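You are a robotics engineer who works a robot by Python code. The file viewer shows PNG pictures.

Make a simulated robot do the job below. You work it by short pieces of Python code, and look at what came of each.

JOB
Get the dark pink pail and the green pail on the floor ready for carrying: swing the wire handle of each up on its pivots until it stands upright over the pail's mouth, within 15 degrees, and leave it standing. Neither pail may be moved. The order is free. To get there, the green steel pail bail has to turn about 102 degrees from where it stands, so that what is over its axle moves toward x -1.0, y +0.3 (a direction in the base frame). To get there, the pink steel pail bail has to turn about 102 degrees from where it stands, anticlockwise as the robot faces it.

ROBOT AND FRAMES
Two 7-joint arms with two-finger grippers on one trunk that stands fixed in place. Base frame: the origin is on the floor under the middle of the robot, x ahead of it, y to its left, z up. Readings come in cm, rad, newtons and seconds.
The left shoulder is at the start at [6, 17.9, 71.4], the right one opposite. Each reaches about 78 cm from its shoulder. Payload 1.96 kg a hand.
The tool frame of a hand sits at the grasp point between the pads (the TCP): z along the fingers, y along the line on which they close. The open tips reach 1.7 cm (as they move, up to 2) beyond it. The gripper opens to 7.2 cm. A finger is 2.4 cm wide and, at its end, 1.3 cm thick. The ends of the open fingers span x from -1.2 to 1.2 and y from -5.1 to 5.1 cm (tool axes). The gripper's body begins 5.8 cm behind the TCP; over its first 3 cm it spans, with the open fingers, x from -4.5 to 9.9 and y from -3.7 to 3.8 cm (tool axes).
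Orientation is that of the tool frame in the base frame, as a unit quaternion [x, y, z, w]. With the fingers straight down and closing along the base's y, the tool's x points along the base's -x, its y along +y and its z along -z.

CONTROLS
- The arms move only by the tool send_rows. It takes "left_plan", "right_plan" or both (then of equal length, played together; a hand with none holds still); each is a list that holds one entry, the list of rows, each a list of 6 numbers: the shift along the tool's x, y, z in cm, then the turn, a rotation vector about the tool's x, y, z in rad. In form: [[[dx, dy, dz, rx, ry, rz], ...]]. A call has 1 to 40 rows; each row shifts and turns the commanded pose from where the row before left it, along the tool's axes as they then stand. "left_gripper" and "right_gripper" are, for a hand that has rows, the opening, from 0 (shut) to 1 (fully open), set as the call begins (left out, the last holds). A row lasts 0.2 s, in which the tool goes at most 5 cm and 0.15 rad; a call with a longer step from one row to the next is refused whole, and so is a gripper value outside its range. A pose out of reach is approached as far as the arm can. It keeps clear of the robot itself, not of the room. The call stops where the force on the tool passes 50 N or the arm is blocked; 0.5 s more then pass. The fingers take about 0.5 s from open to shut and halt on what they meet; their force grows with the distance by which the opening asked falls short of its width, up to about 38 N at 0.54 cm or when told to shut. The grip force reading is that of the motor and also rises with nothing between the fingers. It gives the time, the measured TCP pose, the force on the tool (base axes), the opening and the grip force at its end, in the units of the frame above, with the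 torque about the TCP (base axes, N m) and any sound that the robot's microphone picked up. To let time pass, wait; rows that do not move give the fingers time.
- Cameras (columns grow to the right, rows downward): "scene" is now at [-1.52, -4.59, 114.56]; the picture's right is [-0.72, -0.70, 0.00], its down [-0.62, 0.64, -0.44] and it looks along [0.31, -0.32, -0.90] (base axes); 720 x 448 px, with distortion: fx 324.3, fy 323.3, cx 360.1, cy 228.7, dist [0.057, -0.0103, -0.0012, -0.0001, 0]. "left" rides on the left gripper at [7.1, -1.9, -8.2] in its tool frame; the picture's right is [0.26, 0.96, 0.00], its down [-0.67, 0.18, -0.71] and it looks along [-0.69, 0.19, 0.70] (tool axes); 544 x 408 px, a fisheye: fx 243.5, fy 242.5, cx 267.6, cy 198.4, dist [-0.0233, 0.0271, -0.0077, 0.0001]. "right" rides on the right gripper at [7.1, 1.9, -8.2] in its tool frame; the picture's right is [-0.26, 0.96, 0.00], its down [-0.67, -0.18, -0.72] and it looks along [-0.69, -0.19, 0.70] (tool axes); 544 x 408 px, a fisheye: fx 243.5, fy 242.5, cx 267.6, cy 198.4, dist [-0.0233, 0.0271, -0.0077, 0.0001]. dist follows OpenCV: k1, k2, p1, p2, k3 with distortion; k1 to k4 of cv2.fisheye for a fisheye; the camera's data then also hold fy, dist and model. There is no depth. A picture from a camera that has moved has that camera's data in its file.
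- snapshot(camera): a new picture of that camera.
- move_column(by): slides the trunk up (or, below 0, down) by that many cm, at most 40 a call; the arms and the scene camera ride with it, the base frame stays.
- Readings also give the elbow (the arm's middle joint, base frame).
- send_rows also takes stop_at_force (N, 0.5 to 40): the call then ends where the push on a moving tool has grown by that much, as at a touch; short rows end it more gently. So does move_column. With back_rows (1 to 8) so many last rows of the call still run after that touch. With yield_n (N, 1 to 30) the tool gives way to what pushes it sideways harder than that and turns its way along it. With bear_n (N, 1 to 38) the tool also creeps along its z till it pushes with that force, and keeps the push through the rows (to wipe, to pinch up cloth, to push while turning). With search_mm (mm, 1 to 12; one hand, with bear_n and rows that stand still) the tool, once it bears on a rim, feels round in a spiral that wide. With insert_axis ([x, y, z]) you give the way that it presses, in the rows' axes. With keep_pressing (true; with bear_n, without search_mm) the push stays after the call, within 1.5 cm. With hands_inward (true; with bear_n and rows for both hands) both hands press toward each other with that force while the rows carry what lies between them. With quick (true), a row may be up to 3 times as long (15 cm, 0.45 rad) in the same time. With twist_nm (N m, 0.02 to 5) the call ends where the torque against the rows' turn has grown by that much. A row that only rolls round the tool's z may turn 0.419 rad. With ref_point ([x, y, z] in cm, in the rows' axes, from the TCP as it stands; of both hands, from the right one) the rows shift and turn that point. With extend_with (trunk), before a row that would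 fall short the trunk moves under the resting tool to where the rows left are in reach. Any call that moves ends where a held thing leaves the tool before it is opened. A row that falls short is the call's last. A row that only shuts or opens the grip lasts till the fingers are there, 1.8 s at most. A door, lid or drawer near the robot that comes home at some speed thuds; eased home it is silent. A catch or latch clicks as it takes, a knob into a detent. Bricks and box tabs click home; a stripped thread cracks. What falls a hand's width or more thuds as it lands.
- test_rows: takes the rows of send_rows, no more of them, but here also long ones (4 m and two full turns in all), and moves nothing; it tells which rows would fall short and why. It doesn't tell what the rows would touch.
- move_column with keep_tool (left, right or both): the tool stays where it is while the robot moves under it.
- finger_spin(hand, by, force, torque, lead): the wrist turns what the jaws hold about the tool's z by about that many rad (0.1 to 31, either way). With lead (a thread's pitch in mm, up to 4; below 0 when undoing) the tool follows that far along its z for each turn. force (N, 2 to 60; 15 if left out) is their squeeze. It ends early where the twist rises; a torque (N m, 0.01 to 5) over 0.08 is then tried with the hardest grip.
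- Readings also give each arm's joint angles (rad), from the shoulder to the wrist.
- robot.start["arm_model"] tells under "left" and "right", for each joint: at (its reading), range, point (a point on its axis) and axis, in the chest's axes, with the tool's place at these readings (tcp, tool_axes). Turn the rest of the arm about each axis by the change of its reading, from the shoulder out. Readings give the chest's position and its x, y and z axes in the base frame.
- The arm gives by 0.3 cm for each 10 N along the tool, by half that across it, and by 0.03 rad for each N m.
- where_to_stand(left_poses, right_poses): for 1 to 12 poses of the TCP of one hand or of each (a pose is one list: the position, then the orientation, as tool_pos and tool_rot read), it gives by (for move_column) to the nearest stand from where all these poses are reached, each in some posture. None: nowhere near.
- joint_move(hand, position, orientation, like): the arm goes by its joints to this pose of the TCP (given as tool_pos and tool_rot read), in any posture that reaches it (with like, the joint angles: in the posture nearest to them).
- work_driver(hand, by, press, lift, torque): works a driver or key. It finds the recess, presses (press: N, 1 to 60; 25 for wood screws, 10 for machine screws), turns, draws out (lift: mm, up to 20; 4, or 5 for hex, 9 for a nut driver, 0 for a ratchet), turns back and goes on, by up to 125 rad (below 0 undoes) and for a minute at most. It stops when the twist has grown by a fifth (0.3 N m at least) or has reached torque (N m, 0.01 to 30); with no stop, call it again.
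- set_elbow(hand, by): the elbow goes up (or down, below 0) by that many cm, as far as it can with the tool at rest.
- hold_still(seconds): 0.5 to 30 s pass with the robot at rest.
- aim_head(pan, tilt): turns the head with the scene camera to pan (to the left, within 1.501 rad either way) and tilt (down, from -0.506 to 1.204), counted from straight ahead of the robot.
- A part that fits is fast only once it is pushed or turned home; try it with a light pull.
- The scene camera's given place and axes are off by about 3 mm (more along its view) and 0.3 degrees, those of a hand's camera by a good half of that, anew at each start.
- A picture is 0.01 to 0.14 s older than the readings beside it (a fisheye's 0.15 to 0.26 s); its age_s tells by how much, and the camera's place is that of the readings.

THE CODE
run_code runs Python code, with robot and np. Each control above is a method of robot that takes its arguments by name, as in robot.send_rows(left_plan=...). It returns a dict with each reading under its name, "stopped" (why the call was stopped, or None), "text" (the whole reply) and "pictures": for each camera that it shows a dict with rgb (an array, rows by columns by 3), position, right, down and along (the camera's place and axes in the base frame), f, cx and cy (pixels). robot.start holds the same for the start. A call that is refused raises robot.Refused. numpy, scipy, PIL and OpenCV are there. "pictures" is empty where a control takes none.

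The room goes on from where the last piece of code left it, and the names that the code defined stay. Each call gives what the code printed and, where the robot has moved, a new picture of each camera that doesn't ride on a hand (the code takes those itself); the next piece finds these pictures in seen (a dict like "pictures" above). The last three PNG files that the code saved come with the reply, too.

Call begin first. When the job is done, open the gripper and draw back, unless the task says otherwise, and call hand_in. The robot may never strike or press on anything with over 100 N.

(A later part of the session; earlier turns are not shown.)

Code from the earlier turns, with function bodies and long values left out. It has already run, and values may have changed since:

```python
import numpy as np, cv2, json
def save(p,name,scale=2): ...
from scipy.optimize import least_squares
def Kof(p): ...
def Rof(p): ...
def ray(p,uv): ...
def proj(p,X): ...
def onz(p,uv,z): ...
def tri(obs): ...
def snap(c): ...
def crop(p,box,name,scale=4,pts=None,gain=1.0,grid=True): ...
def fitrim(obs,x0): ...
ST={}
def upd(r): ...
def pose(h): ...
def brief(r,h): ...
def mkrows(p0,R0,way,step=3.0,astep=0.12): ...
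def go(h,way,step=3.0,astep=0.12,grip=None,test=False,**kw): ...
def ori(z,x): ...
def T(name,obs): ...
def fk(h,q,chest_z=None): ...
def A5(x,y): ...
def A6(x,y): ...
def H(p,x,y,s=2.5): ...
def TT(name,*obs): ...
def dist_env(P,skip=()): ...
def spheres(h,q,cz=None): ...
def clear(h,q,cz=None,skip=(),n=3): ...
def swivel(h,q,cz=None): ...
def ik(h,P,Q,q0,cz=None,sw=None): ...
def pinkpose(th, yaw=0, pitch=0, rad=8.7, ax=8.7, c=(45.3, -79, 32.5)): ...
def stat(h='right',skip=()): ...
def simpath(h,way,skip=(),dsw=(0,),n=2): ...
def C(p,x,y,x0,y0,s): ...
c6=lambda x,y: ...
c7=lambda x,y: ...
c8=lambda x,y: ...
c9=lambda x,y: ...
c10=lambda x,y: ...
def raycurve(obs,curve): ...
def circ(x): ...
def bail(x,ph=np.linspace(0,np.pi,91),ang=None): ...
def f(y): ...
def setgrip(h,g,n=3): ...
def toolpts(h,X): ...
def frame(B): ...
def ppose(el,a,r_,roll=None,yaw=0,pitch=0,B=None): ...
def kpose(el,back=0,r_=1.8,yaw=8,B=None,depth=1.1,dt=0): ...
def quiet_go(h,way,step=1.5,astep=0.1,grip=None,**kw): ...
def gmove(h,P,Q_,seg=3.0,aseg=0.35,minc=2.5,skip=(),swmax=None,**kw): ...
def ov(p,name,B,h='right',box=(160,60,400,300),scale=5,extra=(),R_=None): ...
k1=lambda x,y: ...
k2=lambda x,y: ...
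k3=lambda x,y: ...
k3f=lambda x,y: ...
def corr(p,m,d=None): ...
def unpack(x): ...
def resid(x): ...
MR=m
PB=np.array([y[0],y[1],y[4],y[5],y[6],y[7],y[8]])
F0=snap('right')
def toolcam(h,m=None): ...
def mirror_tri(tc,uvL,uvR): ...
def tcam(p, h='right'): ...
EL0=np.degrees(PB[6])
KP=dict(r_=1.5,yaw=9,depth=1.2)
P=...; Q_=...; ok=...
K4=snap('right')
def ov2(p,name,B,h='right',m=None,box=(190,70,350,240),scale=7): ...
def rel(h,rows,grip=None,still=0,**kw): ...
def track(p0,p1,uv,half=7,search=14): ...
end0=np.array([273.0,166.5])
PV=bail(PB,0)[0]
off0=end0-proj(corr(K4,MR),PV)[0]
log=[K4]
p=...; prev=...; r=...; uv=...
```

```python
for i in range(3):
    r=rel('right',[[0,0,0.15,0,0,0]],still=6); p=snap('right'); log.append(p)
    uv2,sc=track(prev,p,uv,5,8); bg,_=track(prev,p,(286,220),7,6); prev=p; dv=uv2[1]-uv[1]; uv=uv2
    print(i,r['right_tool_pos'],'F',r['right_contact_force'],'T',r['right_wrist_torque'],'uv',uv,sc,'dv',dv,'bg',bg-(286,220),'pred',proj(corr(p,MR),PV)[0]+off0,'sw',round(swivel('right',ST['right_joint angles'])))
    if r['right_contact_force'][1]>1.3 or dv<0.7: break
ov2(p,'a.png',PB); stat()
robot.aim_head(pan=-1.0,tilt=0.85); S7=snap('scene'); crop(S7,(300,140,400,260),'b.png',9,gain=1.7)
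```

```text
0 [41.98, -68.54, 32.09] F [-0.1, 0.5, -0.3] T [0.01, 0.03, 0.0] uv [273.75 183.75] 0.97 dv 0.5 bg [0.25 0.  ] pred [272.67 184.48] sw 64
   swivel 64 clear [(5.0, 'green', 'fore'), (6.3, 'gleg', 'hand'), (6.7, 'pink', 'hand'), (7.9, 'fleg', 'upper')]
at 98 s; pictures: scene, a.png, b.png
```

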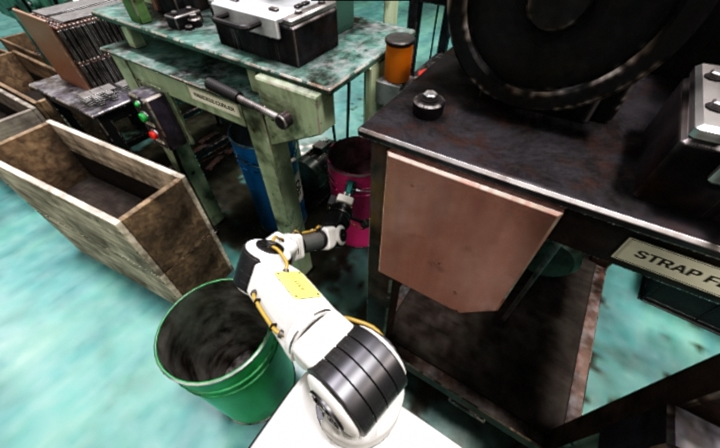

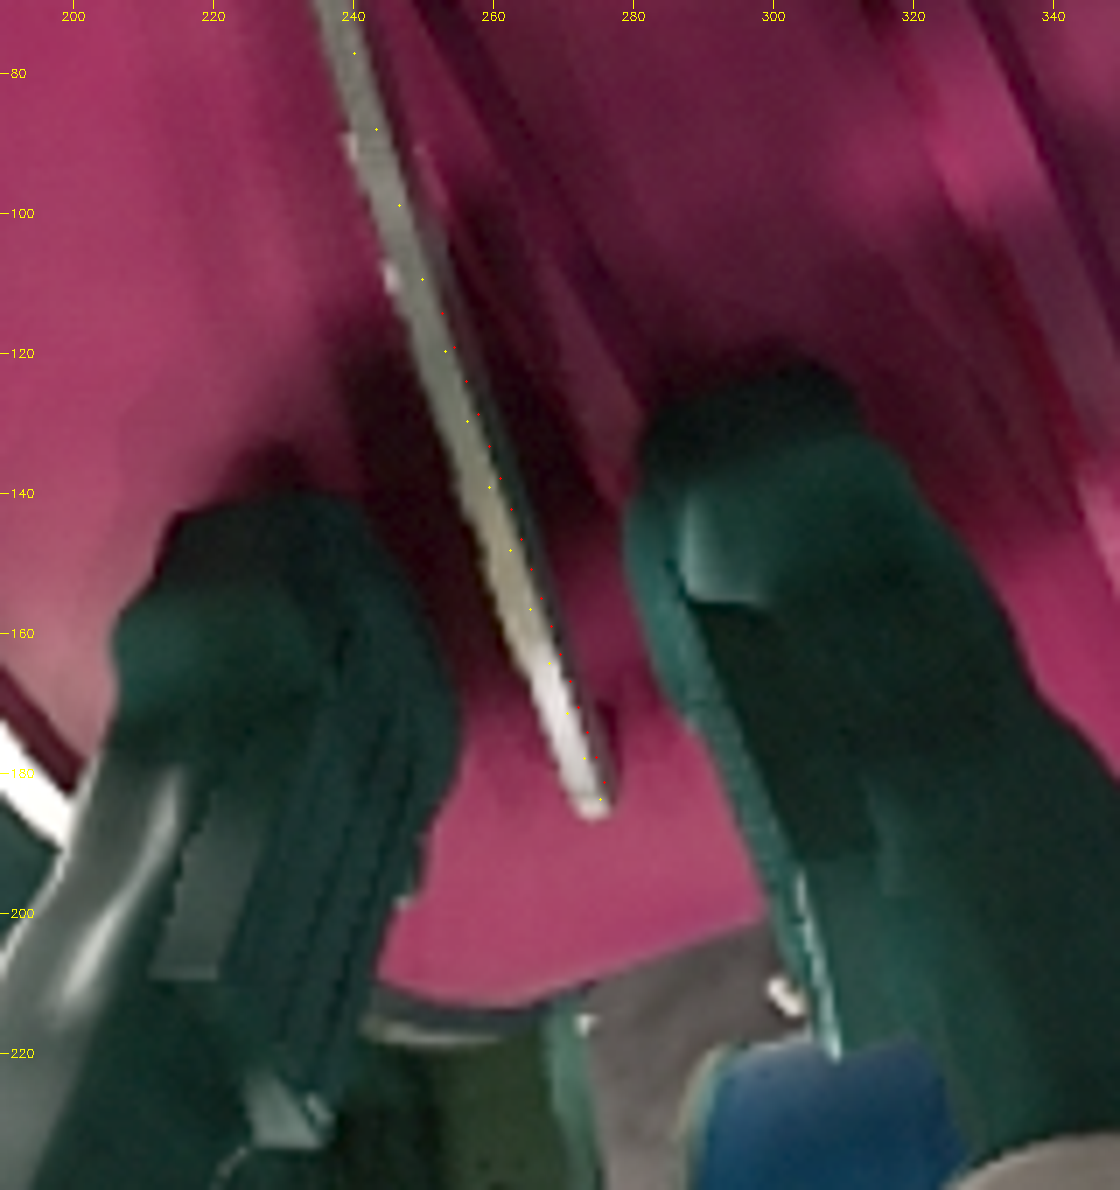

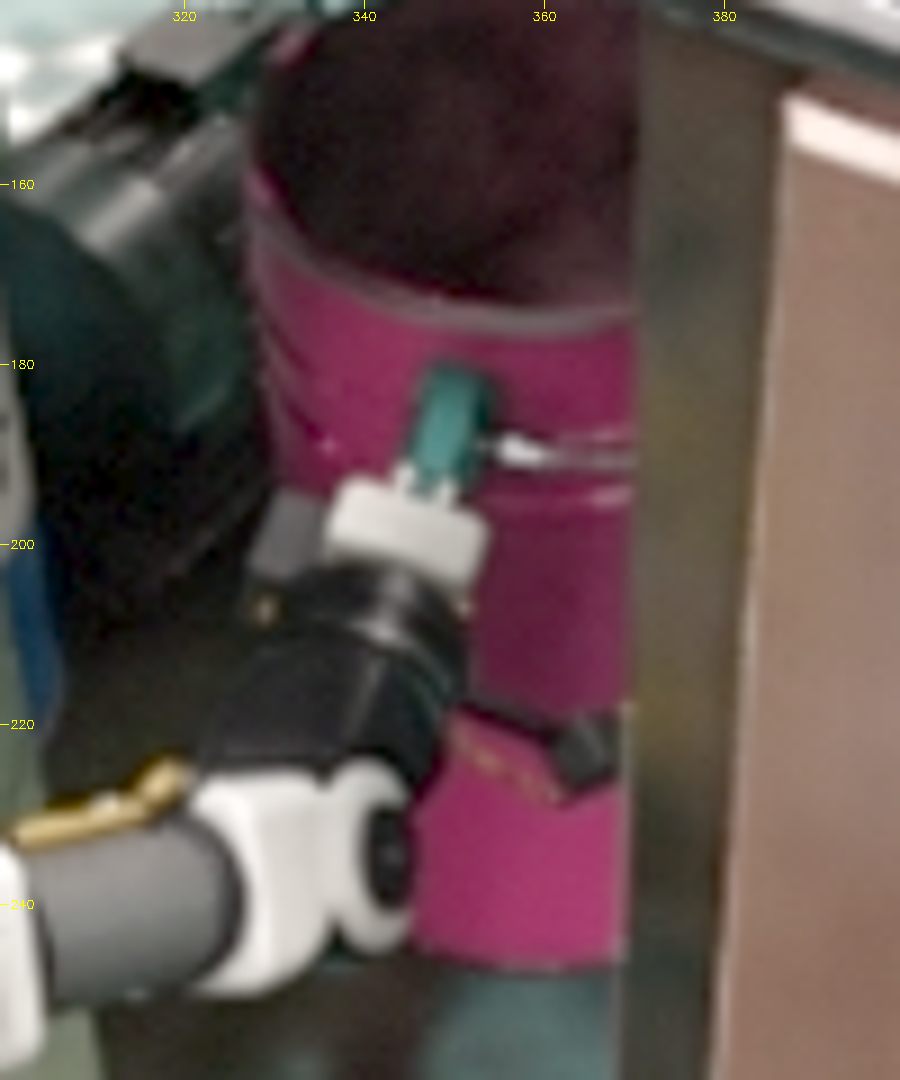

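```python
for i in range(2):
    r=rel('right',[[0,0,0.15,0,0,0]],still=8); p=snap('right'); log.append(p)
    uv2,sc=track(prev,p,uv,5,8); bg,_=track(prev,p,(286,220),7,6); prev=p; dv=uv2[1]-uv[1]; uv=uv2
    print(i,r['right_tool_pos'],'F',r['right_contact_force'],'T',r['right_wrist_torque'],'uv',uv,sc,'dv',dv,'bg',bg-(286,220),'pred',proj(corr(p,MR),PV)[0]+off0,'sw',round(swivel('right',ST['right_joint angles'])))
    if r['right_contact_force'][1]>1.3 or dv<0.7: break
print(r['text'])
ov2(p,'a.png',PB); stat()
```

```text
0 [41.99, -68.56, 32.07] F [-0.6, 3.9, 0.4] T [0.05, 0.03, 0.04] uv [273.5 184. ] 0.97 dv 0.25 bg [ 0.   -0.25] pred [272.33 184.81] sw 64
time: 99.7
left_tool_pos: [32.12, 29.81, 44.84]
left_tool_rot: [0.003, 1.0, -0.001, 0.0]
left_contact_force: [0.9, -0.7, 0.8]
left_mean force: [0.0, -0.15, 0.02]
left_wrist_torque: [0.0, -0.01, -0.01]
left_gripper_width: 7.18
left_grasp_force: 0.1
left_joint angles: [0.04, -0.019, -0.393, 2.309, -0.01, 0.852, -0.431]
left_elbow: [8.53, 19.22, 81.52]
right_tool_pos: [41.99, -68.56, 32.07]
right_tool_rot: [-0.034, 0.694, -0.688, 0.207]
right_contact_force: [-0.6, 3.9, 0.4]
right_mean force: [-1.0, 3.95, 0.5]
right_wrist_torque: [0.05, 0.03, 0.04]
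right_gripper_width: 1.36
right_grasp_force: 0.1
right_joint angles: [0.197, 1.66, -0.93, 1.339, -2.11, 0.742, 2.194]
right_elbow: [31.61, -25.87, 50.61]
right joints allow a turn about the tool's z of: [1.047, -2.618]
trunk travel left (down, up): [-8.9, 90.1]
chest position: [0.12, 0.02, 54.76]
chest axes: [[1.0, 0.0, -0.0014], [0.0, 1.0, 0.0004], [0.0014, -0.0004, 1.0]]
head pan, tilt: [-1.0, 0.848]
   swivel 64 clear [(5.1, 'green', 'fore'), (6.3, 'gleg', 'hand'), (6.6, 'pink', 'hand'), (7.9, 'fleg', 'upper')]
at 100 s; pictures: scene, a.png
```

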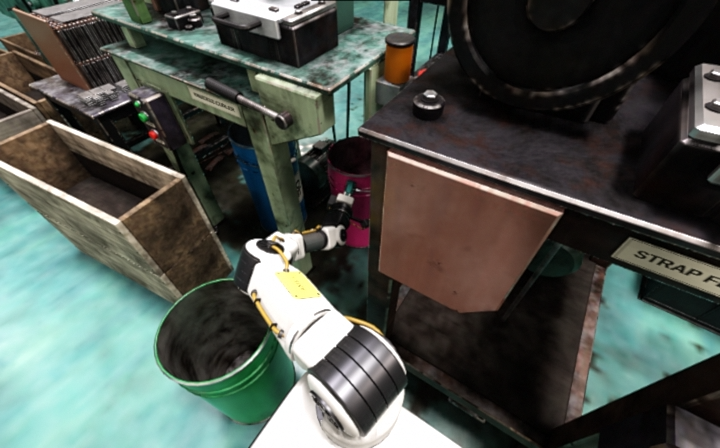

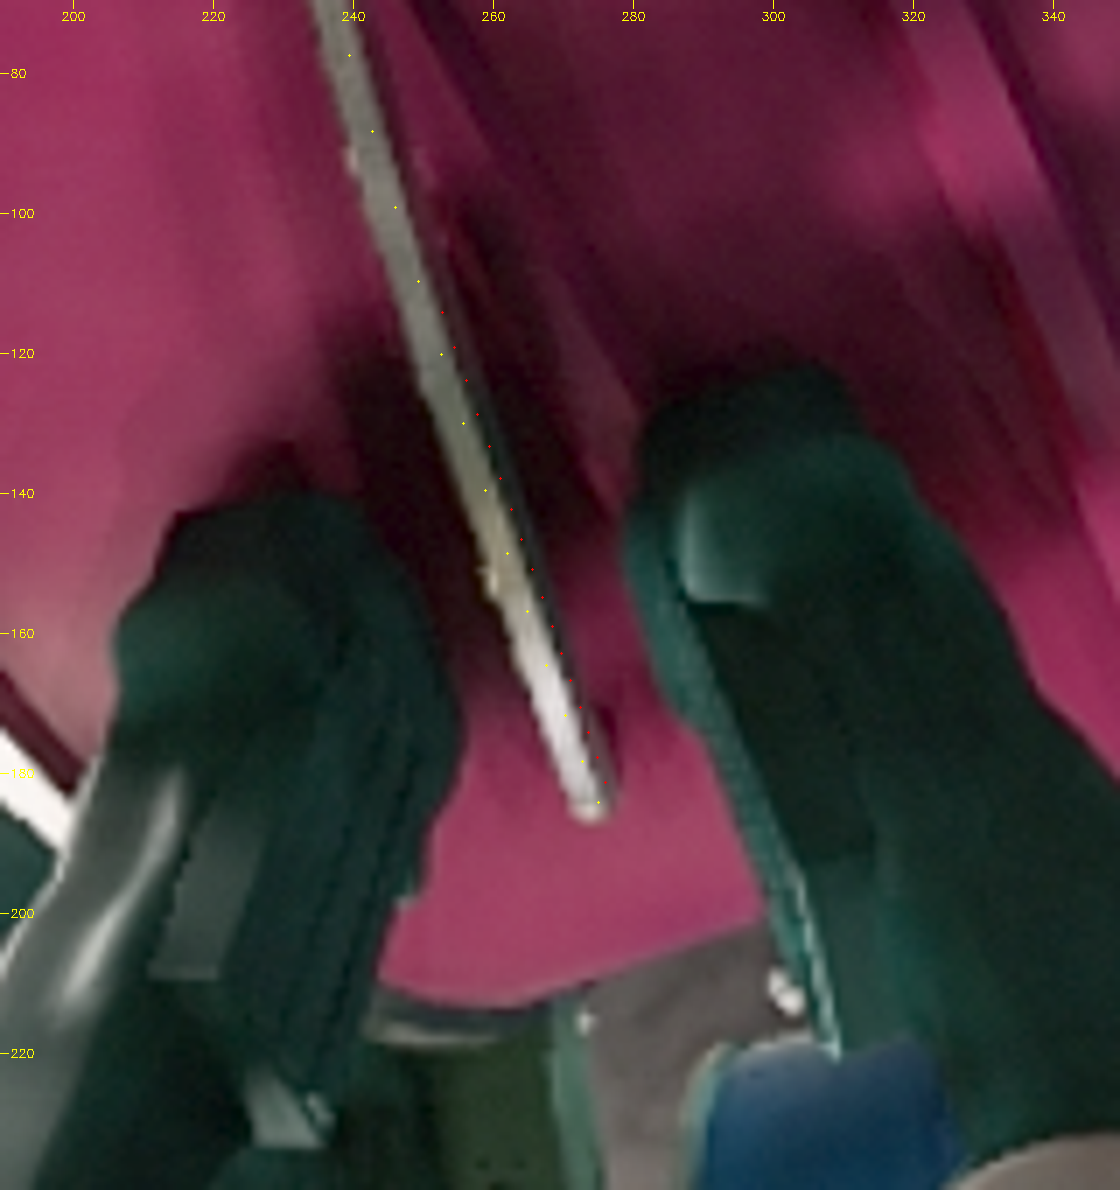

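```python
def mf(h): return np.array(ST[h+'_mean force'])
r=rel('right',[[0,0,-0.3,0,0,0]],still=6); print(r['right_tool_pos'],mf('right'))
p=snap('right'); print(track(prev,p,uv,5,8))
r=rel('right',[],grip=0.0,still=8); brief(r,'right'); print('mean',mf('right'))
G0=snap('right'); ov2(G0,'a.png',PB); crop(G0,(0,0,544,408),'b.png',2,gain=1.4)
```

```text
[41.91, -68.48, 32.16] [0.1  0.32 0.  ]
(array([274.75, 181.5 ]), 0.97)
t 103.4 stop None | right [42.01, -68.44, 32.19] [-0.031, 0.692, -0.69, 0.208] F [0.9, -2.6, -1.2] T [-0.01, 0.13, 0.03] w 0.4 gf 35.2 
   q [0.194, 1.66, -0.927, 1.346, -2.103, 0.747, 2.192] elb [31.96, -25.4, 49.99] chest 54.76
mean [ 1.11 -1.52  0.15]
at 103 s; pictures: scene, a.png, b.png
```

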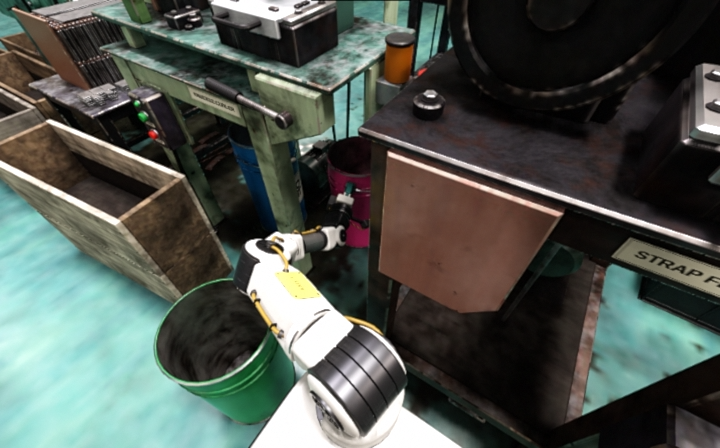

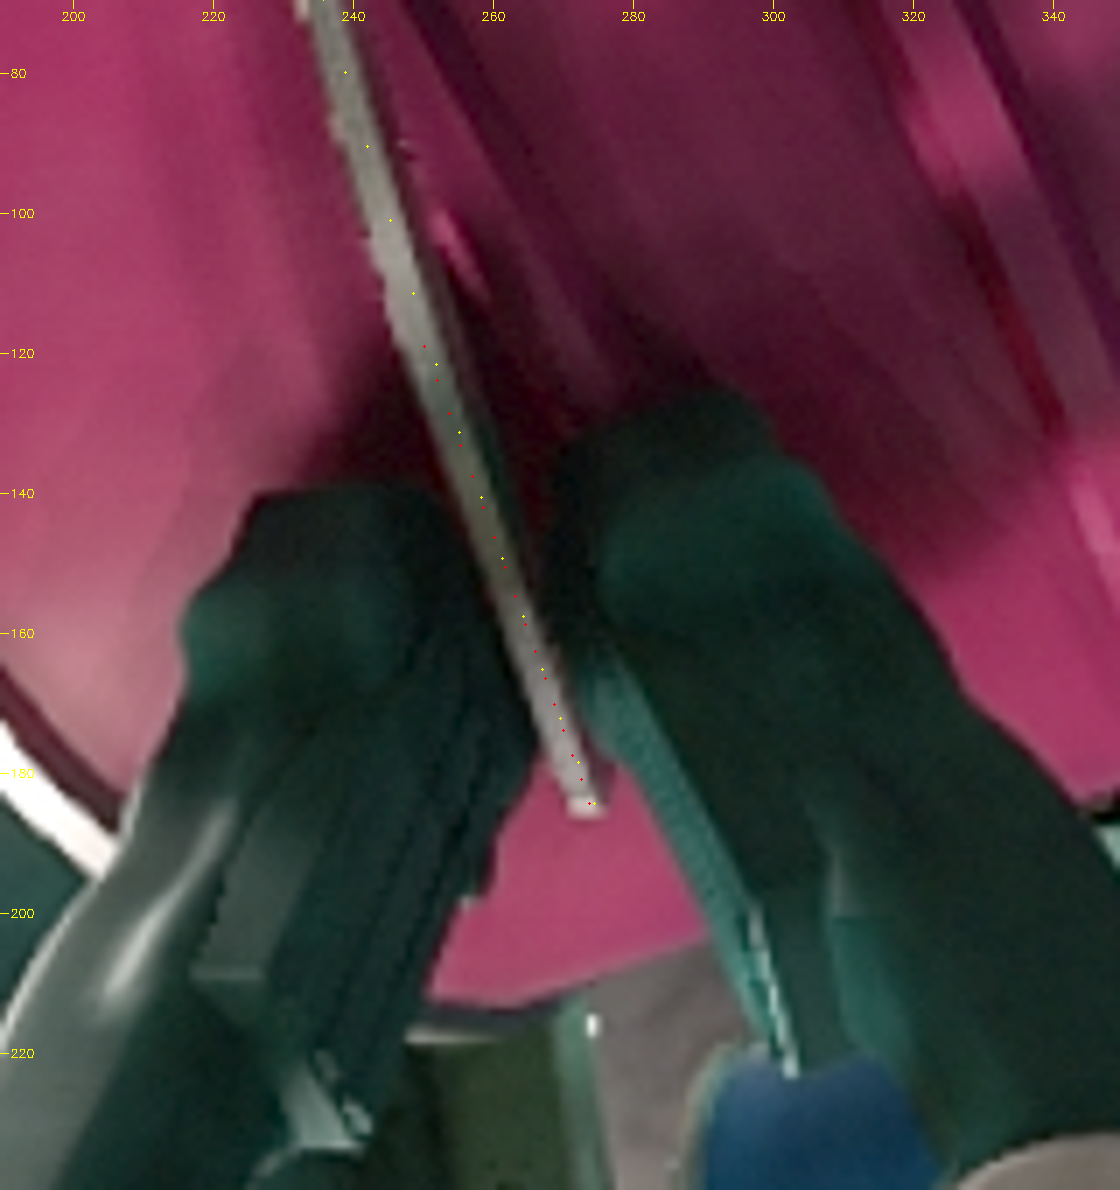

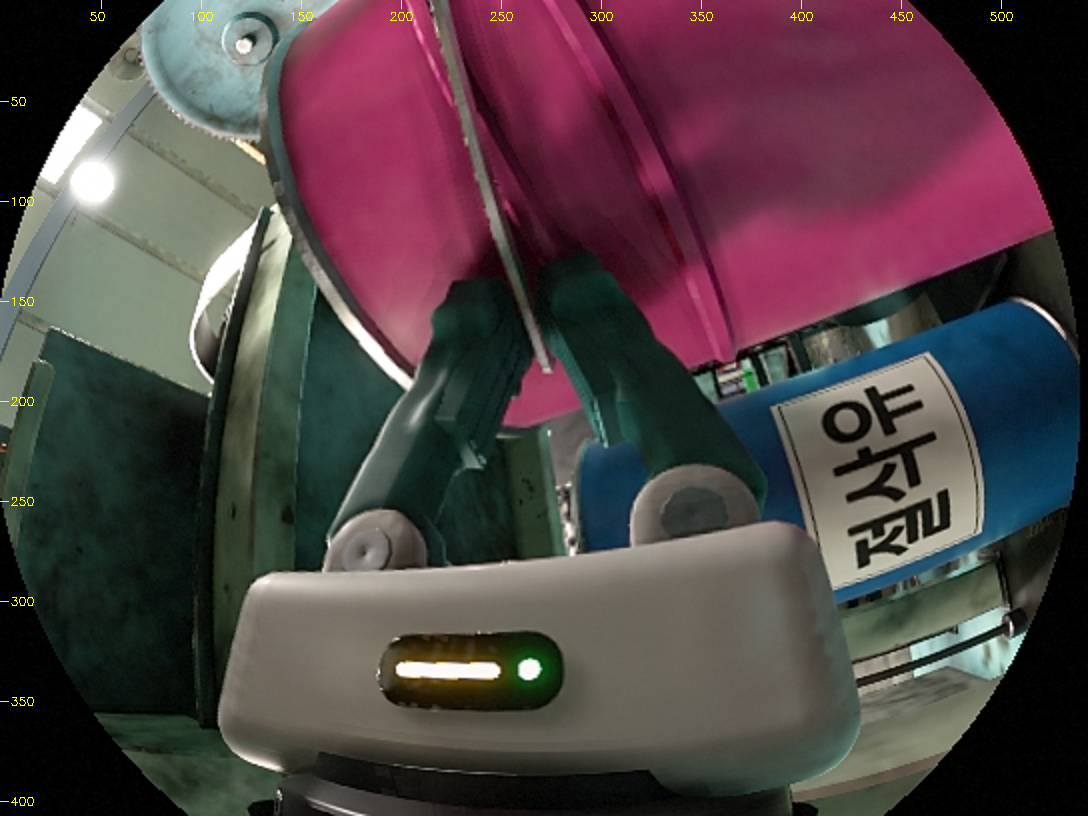

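```python
def turn(h,deg,axis,ref,null=True,**kw):
    P,R=pose(h); a=R.inv().apply(axis); n=max(1,int(np.ceil(abs(deg)/3.0)))
    sh=np.zeros(3)
    if null:
        Ft=R.inv().apply(mf(h)); sh=np.clip(Ft*np.array([0.012,0.012,0.02]),-0.1,0.1)
    rows=[np.r_[sh/n,a*np.radians(deg)/n] for i in range(n)]
    r=rel(h,rows,still=4,ref_point=[float(v) for v in ref],**kw)
    P,R=pose(h); q=ST[h+'_joint angles']; x=R.apply([1,0,0])
    F=np.array(r.get(h+'_mean force',r[h+'_contact_force']))
    print('ref',P+R.apply(ref),'Ft',R.inv().apply(F),'Tax',round(float(np.array(r[h+'_wrist_torque'])@axis),2),'w',r[h+'_gripper_width'],'sw',round(swivel(h,q)),clear(h,q,n=2),r['stopped'] or '')
    return r,F
c_,AXP,SDP=frame(PB); REF=np.array([-1.35,0,1.05])
P,R=pose('right'); print('ref0',P+R.apply(REF),'axis in tool',R.inv().apply(AXP))
for i in range(2):
    r,F=turn('right',8,AXP,REF,twist_nm=0.8)
    if r['stopped'] or np.linalg.norm(F)>6: break
G1=snap('right'); crop(G1,(0,0,544,408),'b.png',2,gain=1.4); crop(G1,(190,70,350,240),'a.png',6,gain=1.5)
```

```text
ref0 [ 43.59 -68.98  32.56] axis in tool [-0.16 -0.   -0.99]
ref [ 43.46 -69.05  32.43] Ft [ 1.37  1.3  -1.18] Tax 0.0 w 0.4 sw 66 [(4.9, 'green', 'fore'), (6.4, 'gleg', 'hand')] 
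ref [ 43.62 -69.03  32.53] Ft [ 1.17 -0.32 -1.13] Tax -0.06 w 0.4 sw 68 [(4.8, 'green', 'fore'), (6.3, 'gleg', 'hand')]
at 106 s; pictures: scene, b.png, a.png
```

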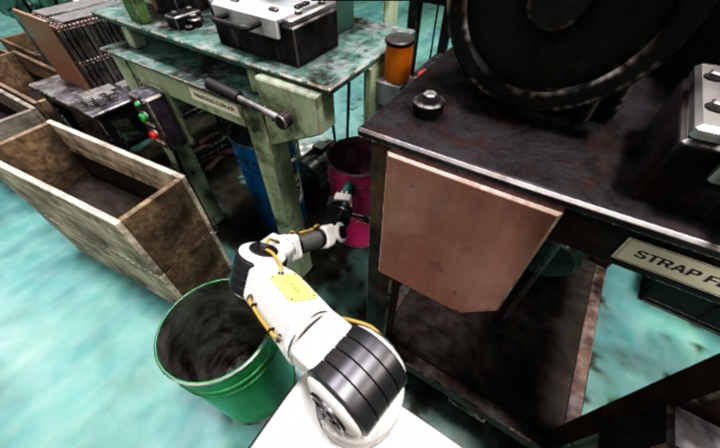

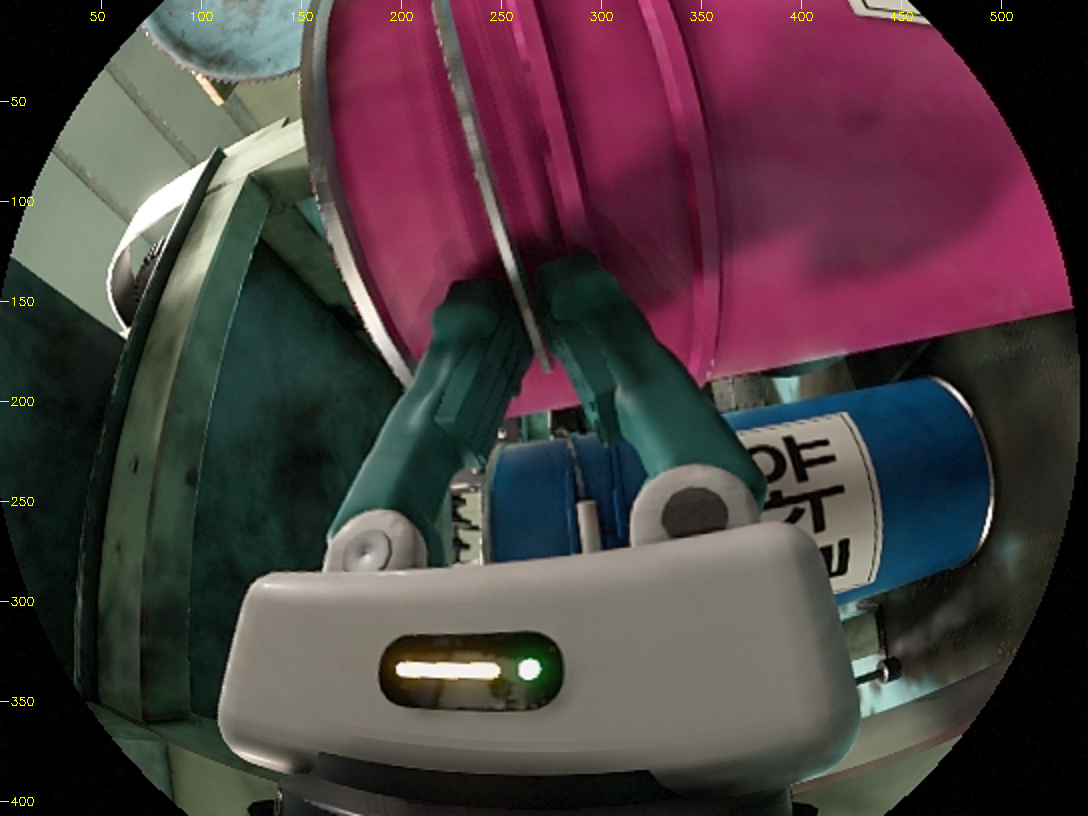

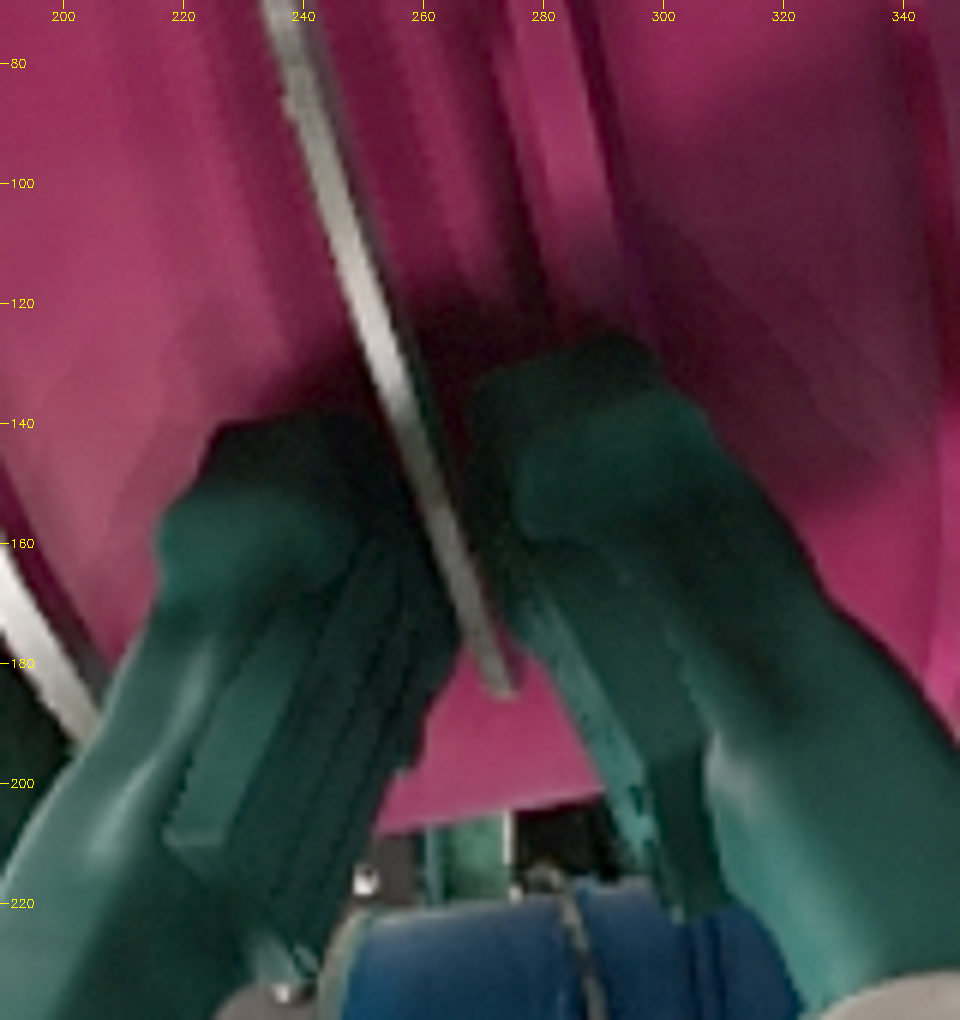

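```python
def elev(h,B):
    c,ax,side=frame(B); x=pose(h)[1].apply([1,0,0]); return np.degrees(np.arctan2(x[2],x@side))
for i in range(6):
    r,F=turn('right',8,AXP,REF,twist_nm=0.8)
    if r['stopped'] or np.linalg.norm(F)>6 or clear('right',ST['right_joint angles'])[0][0]<2.5: break
print('elev',elev('right',PB))
G2=snap('right'); crop(G2,(0,0,544,408),'b.png',2,gain=1.4)
```

```text
ref [ 43.55 -69.03  32.54] Ft [-0.82 -0.93  2.33] Tax -0.03 w 0.4 sw 69 [(4.7, 'green', 'fore'), (6.2, 'gleg', 'hand')] 
ref [ 43.57 -69.1   32.57] Ft [ 0.97  1.14 -0.94] Tax -0.02 w 0.4 sw 71 [(4.5, 'green', 'fore'), (6.2, 'gleg', 'hand')] 
ref [ 43.51 -69.    32.52] Ft [-0.85 -0.64 -1.61] Tax -0.04 w 0.4 sw 75 [(3.9, 'green', 'fore'), (6.3, 'gleg', 'hand')] 
ref [ 43.49 -68.99  32.65] Ft [ 0.48 -2.75 -0.94] Tax -0.08 w 0.4 sw 77 [(3.7, 'green', 'fore'), (6.2, 'gleg', 'wrist')] 
ref [ 43.44 -69.01  32.58] Ft [ 1.03 -2.27  2.73] Tax -0.06 w 0.4 sw 80 [(3.3, 'green', 'fore'), (5.9, 'gleg', 'wrist')] 
ref [ 43.53 -68.95  32.62] Ft [ 1.11 -0.99 -0.99] Tax -0.15 w 0.4 sw 83 [(2.8, 'green', 'fore'), (5.6, 'gleg', 'wrist')] 
elev 49.26700344503369
at 115 s; pictures: scene, b.png
```

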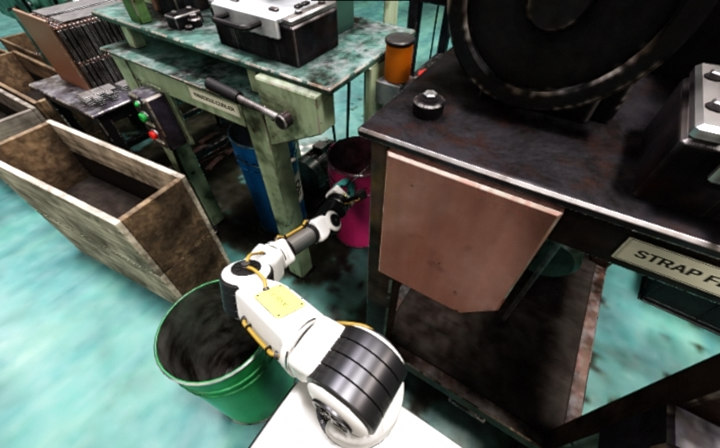

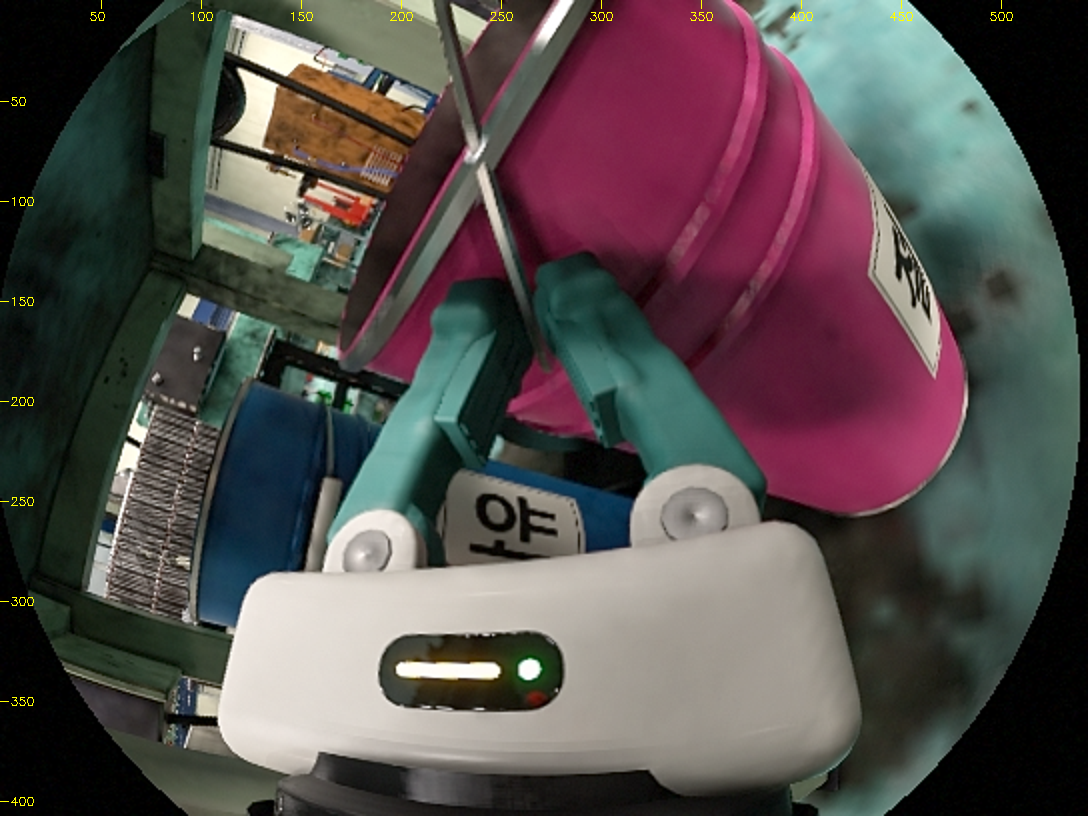

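```python
for i in range(3):
    r=upd(robot.set_elbow(hand='right',by=2)); r=rel('right',[],still=3)
    print(r['right_tool_pos'],mf('right'),round(swivel('right',ST['right_joint angles'])),r['right_gripper_width'])
    if np.linalg.norm(mf('right'))>6: break
stat()
while elev('right',PB)<89 and np.linalg.norm(mf('right'))<7:
    d=min(8,90-elev('right',PB))
    r,F=turn('right',d,AXP,REF,twist_nm=0.6)
    if r['stopped'] or np.linalg.norm(F)>6 or clear('right',ST['right_joint angles'])[0][0]<2.5: break
print('elev',elev('right',PB))
G3=snap('right'); crop(G3,(0,0,544,408),'b.png',2,gain=1.4)
S8=snap('scene'); crop(S8,(300,100,400,260),'a.png',7,gain=1.7)
```

```text
[42.42, -68.31, 33.76] [1.35 2.21 0.92] 77 0.4
[42.34, -68.33, 33.82] [0.25 3.08 0.89] 70 0.4
[42.34, -68.33, 33.82] [-0.58  2.31  1.32] 62 0.4
   swivel 62 clear [(5.8, 'gleg', 'wrist'), (6.6, 'pink', 'hand'), (7.3, 'green', 'fore'), (8.2, 'fplate', 'upper')]
ref [ 43.48 -68.98  32.65] Ft [ 3.25  0.34 -1.46] Tax -0.15 w 0.35 sw 65 [(5.5, 'gleg', 'wrist'), (6.7, 'green', 'fore')] 
ref [ 43.48 -68.95  32.62] Ft [ 1.71  0.18 -1.26] Tax -0.05 w 0.35 sw 68 [(5.0, 'gleg', 'wrist'), (6.1, 'green', 'fore')] 
ref [ 43.61 -68.88  32.71] Ft [ 0.79  0.16 -4.2 ] Tax -0.02 w 0.35 sw 72 [(4.6, 'gleg', 'wrist'), (5.5, 'green', 'fore')] 
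ref [ 43.61 -68.72  32.68] Ft [ 1.27 -0.67 -4.46] Tax -0.02 w 0.0 sw 76 [(4.3, 'gleg', 'wrist'), (4.5, 'green', 'fore')] 
ref [ 43.58 -68.63  32.88] Ft [ 0.03  0.45 -0.91] Tax 0.02 w 0.0 sw 79 [(3.8, 'gleg', 'wrist'), (3.8, 'green', 'fore')] stopped in row 7 (right hand): the held thing left the tool; the commanded pose is now the measured one
elev 89.28320659645235
at 127 s; pictures: scene, b.png, a.png
```

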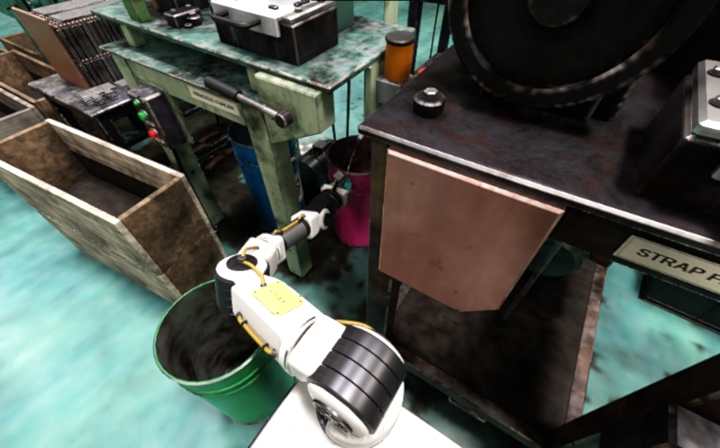

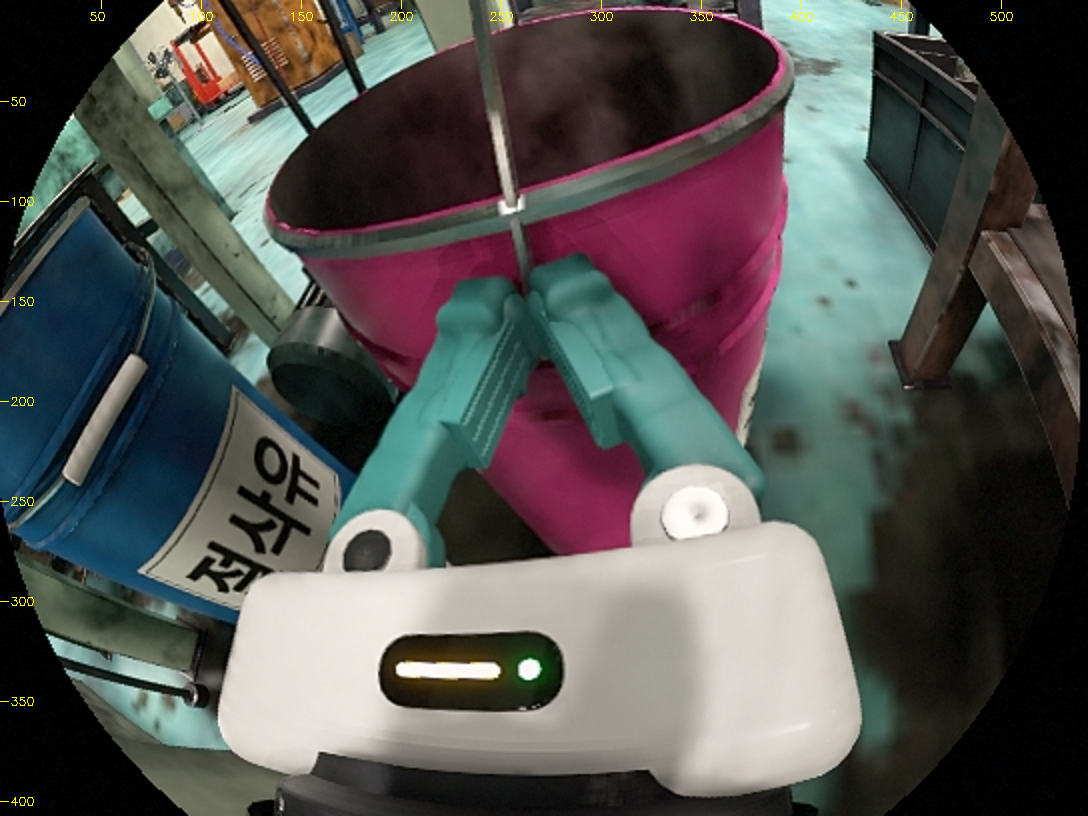

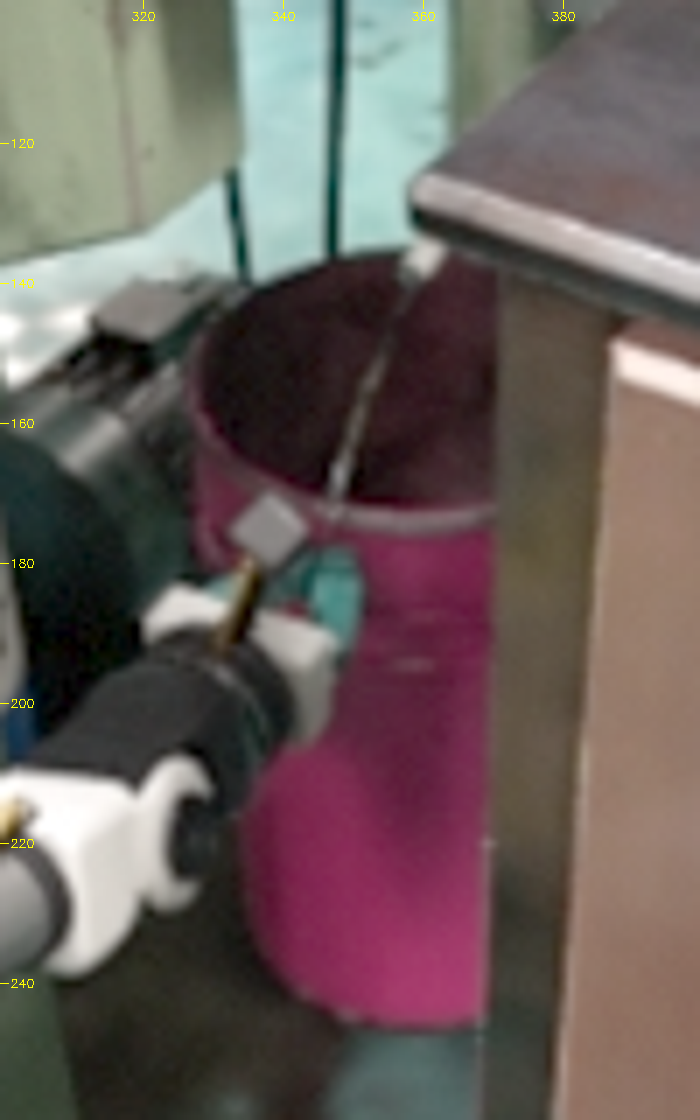

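```python
r=upd(robot.set_elbow(hand='right',by=5)); stat()
r=rel('right',[[0,0,-0.75,0,0,0]]*2,still=2); stat()
r=rel('right',[],grip=0.3,still=4)
G4=snap('right')
def bails(p,B,name,angs,box=(0,0,544,408),scale=2.5,m=None):
    pc=p if m is None else corr(p,m)
    crop(pc,box,name,scale,gain=1.4,pts=[bail(B,np.linspace(0,np.pi,50),np.radians(a)) for a in angs])
bails(G4,PB,'a.png',[90,75],box=(160,0,380,200),scale=5,m=MR)
P,R=pose('right')
ok=gmove('right',(38,-62,42),ori([0.25,-1,0.1],[-0.3,0,1]),swmax=62)
G5=snap('right'); bails(G5,PB,'b.png',[90,75],m=MR)
```

```text
swivel 59 clear [(3.8, 'gleg', 'wrist'), (7.1, 'pink', 'hand'), (8.0, 'green', 'fore'), (8.4, 'fplate', 'upper')]
   swivel 59 clear [(3.4, 'gleg', 'hand'), (8.0, 'green', 'fore'), (8.6, 'pink', 'hand'), (8.8, 'fplate', 'upper')]
   [41.82, -65.29, 36.4] F [0.2, 0.1, 0.1] sw 59 [(4.2, 'gleg', 'hand'), (8.3, 'green', 'fore')] j6 0.545 
   [40.49, -64.16, 38.17] F [-0.3, 0.3, -0.4] sw 58 [(5.4, 'gleg', 'hand'), (8.3, 'green', 'fore')] j6 0.644 
   [39.38, -63.14, 40.09] F [-0.5, 0.2, -0.4] sw 58 [(6.7, 'gleg', 'hand'), (8.5, 'green', 'fore')] j6 0.733 
   [37.89, -62.01, 42.09] F [-0.6, 0.3, 0.6] sw 66 [(7.5, 'green', 'fore'), (8.1, 'gleg', 'hand')] j6 0.738 
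   elbow up -> 55
at 135 s; pictures: scene, a.png, b.png
```

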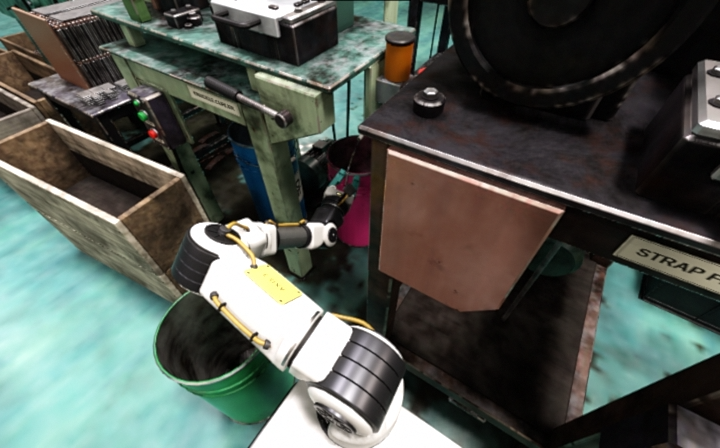

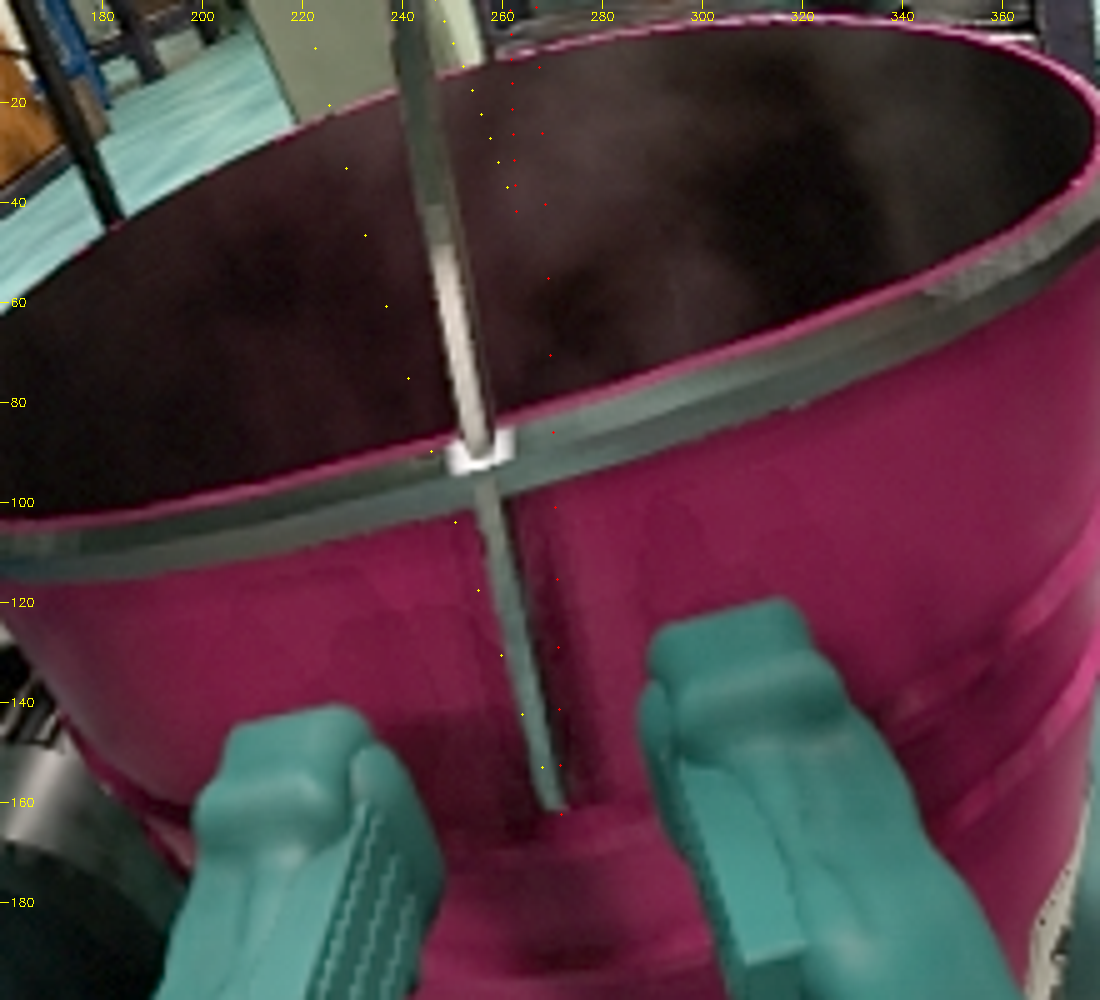

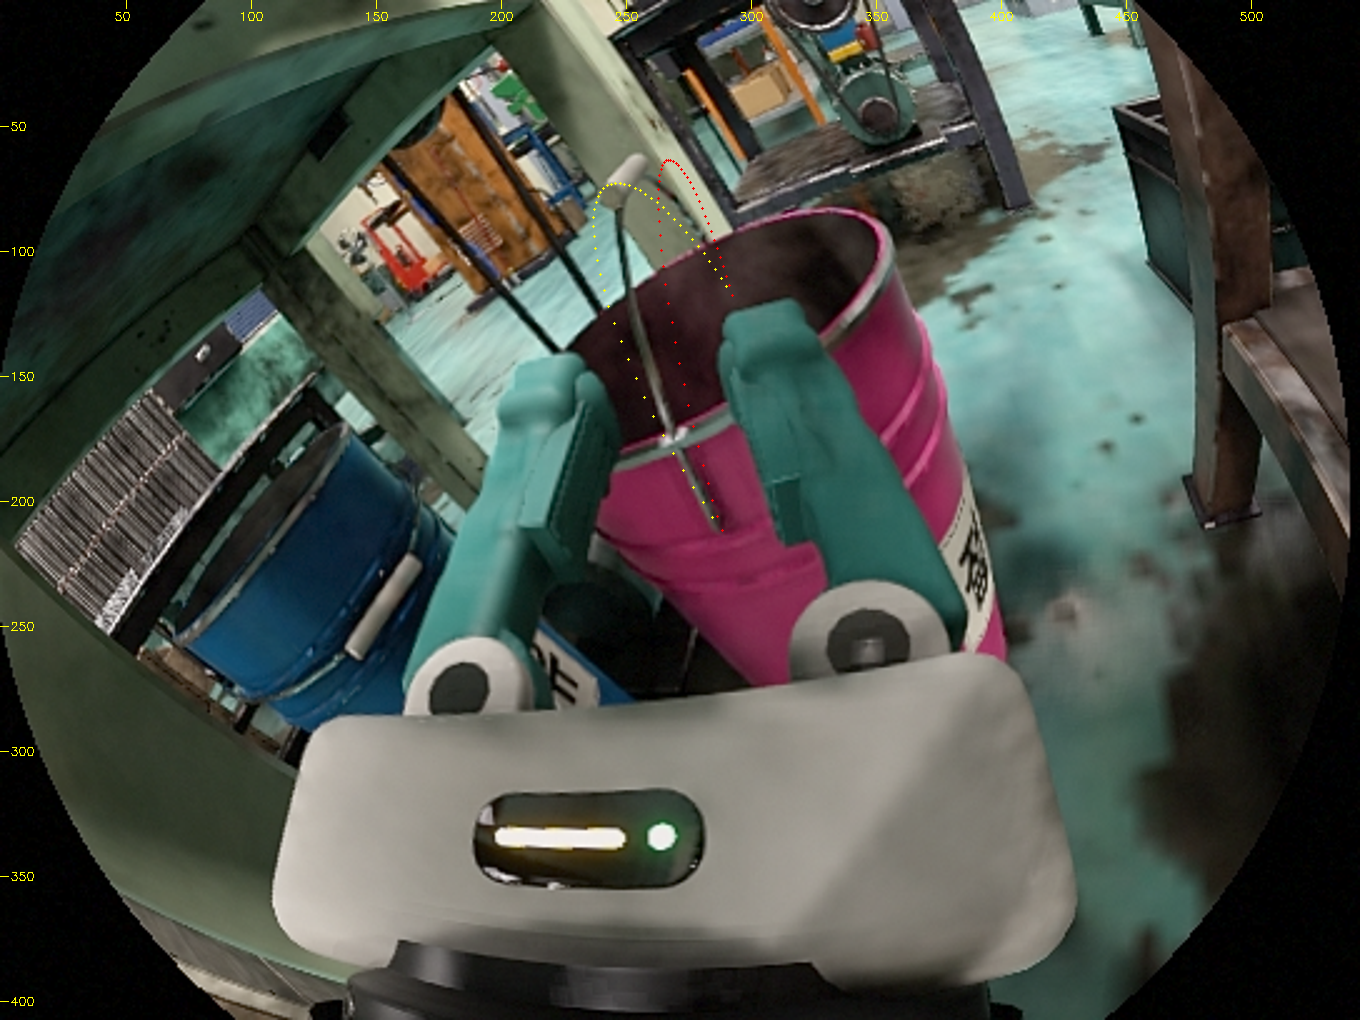

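```python
def fitel(obs,B,m=None,e0=85):
    ob=[(p if m is None else corr(p,m),uv) for p,uv in obs]
    s=least_squares(lambda e:raycurve(ob,bail(B,np.linspace(0,np.pi/2,60),e[0])),[np.radians(e0)]); return np.degrees(s.x[0]),np.round(s.fun,1)
print(fitel([C(G4,x,y,160,0,5) for x,y in [(415,40),(445,250),(480,440)]],PB,MR), fitel([H(G5,x,y) for x,y in [(620,230),(632,300),(655,380)]],PB,MR))
c_,AXP,SDP=frame(PB)
def cage(B,el,r_,back,zdir):
    W=bail(B,np.arcsin(r_/B[5]),np.radians(el))[0]; z=np.array(zdir,float); z/=np.linalg.norm(z)
    return W-z*(0.6+back),ori(z,[0,0,1])
zd=-AXP-SDP*0.08-np.array([0,0,0.12])
P,Q_=cage(PB,89,8.5,4.5,zd); print(P)
simpath('right',[(P,Q_),cage(PB,89,8.5,0,zd)],dsw=(-10,10))
ok=gmove('right',P,Q_,swmax=62,grip=0.55)
G6=snap('right'); bails(G6,PB,'a.png',[89,84],m=MR)
```

```text
(np.float64(83.51029973007687), array([ 0.8, -0.5, -0.7])) (np.float64(83.85291178256037), array([ 0.3, -0. , -0.4]))
[ 42.82 -67.42  41.63]
  dsw -10 [ 42.8 -67.4  41.6] [ 0.17  1.2  -0.84  1.58 -2.27  0.57  0.17] 0.0 [(4.6, 'gleg', 'hand'), (4.8, 'oilplate', 'hand'), (5.0, 'gbr2', 'hand')]
  dsw -10 [ 44.  -71.7  41.1] [ 0.31  1.28 -0.81  1.34 -2.23  0.5   0.08] 0.0 [(4.4, 'gbr2', 'fore'), (4.6, 'oilplate', 'hand'), (4.9, 'gleg', 'wrist')]
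  dsw 10 [ 42.8 -67.4  41.6] [ 0.01  1.42 -1.11  1.58 -2.3   0.39  0.5 ] 0.0 [(4.6, 'gleg', 'hand'), (4.8, 'oilplate', 'hand'), (5.0, 'gbr2', 'hand')]
  dsw 10 [ 44.  -71.7  41.1] [ 0.18  1.47 -1.1   1.34 -2.21  0.34  0.38] 0.0 [(4.6, 'oilplate', 'hand'), (4.9, 'gleg', 'wrist'), (5.0, 'pink', 'hand')]
   [39.48, -63.87, 41.83] F [0.5, 0.9, -0.2] sw 59 [(6.7, 'gleg', 'hand'), (8.1, 'gbr2', 'hand')] j6 0.705 
   [41.18, -65.62, 41.79] F [0.9, 0.1, -0.3] sw 59 [(5.3, 'gleg', 'hand'), (5.8, 'gbr2', 'hand')] j6 0.571 
   [42.96, -67.33, 41.64] F [-0.6, 0.4, -0.3] sw 60 [(4.4, 'gleg', 'hand'), (4.6, 'gbr2', 'hand')] j6 0.435
at 138 s; pictures: scene, a.png
```

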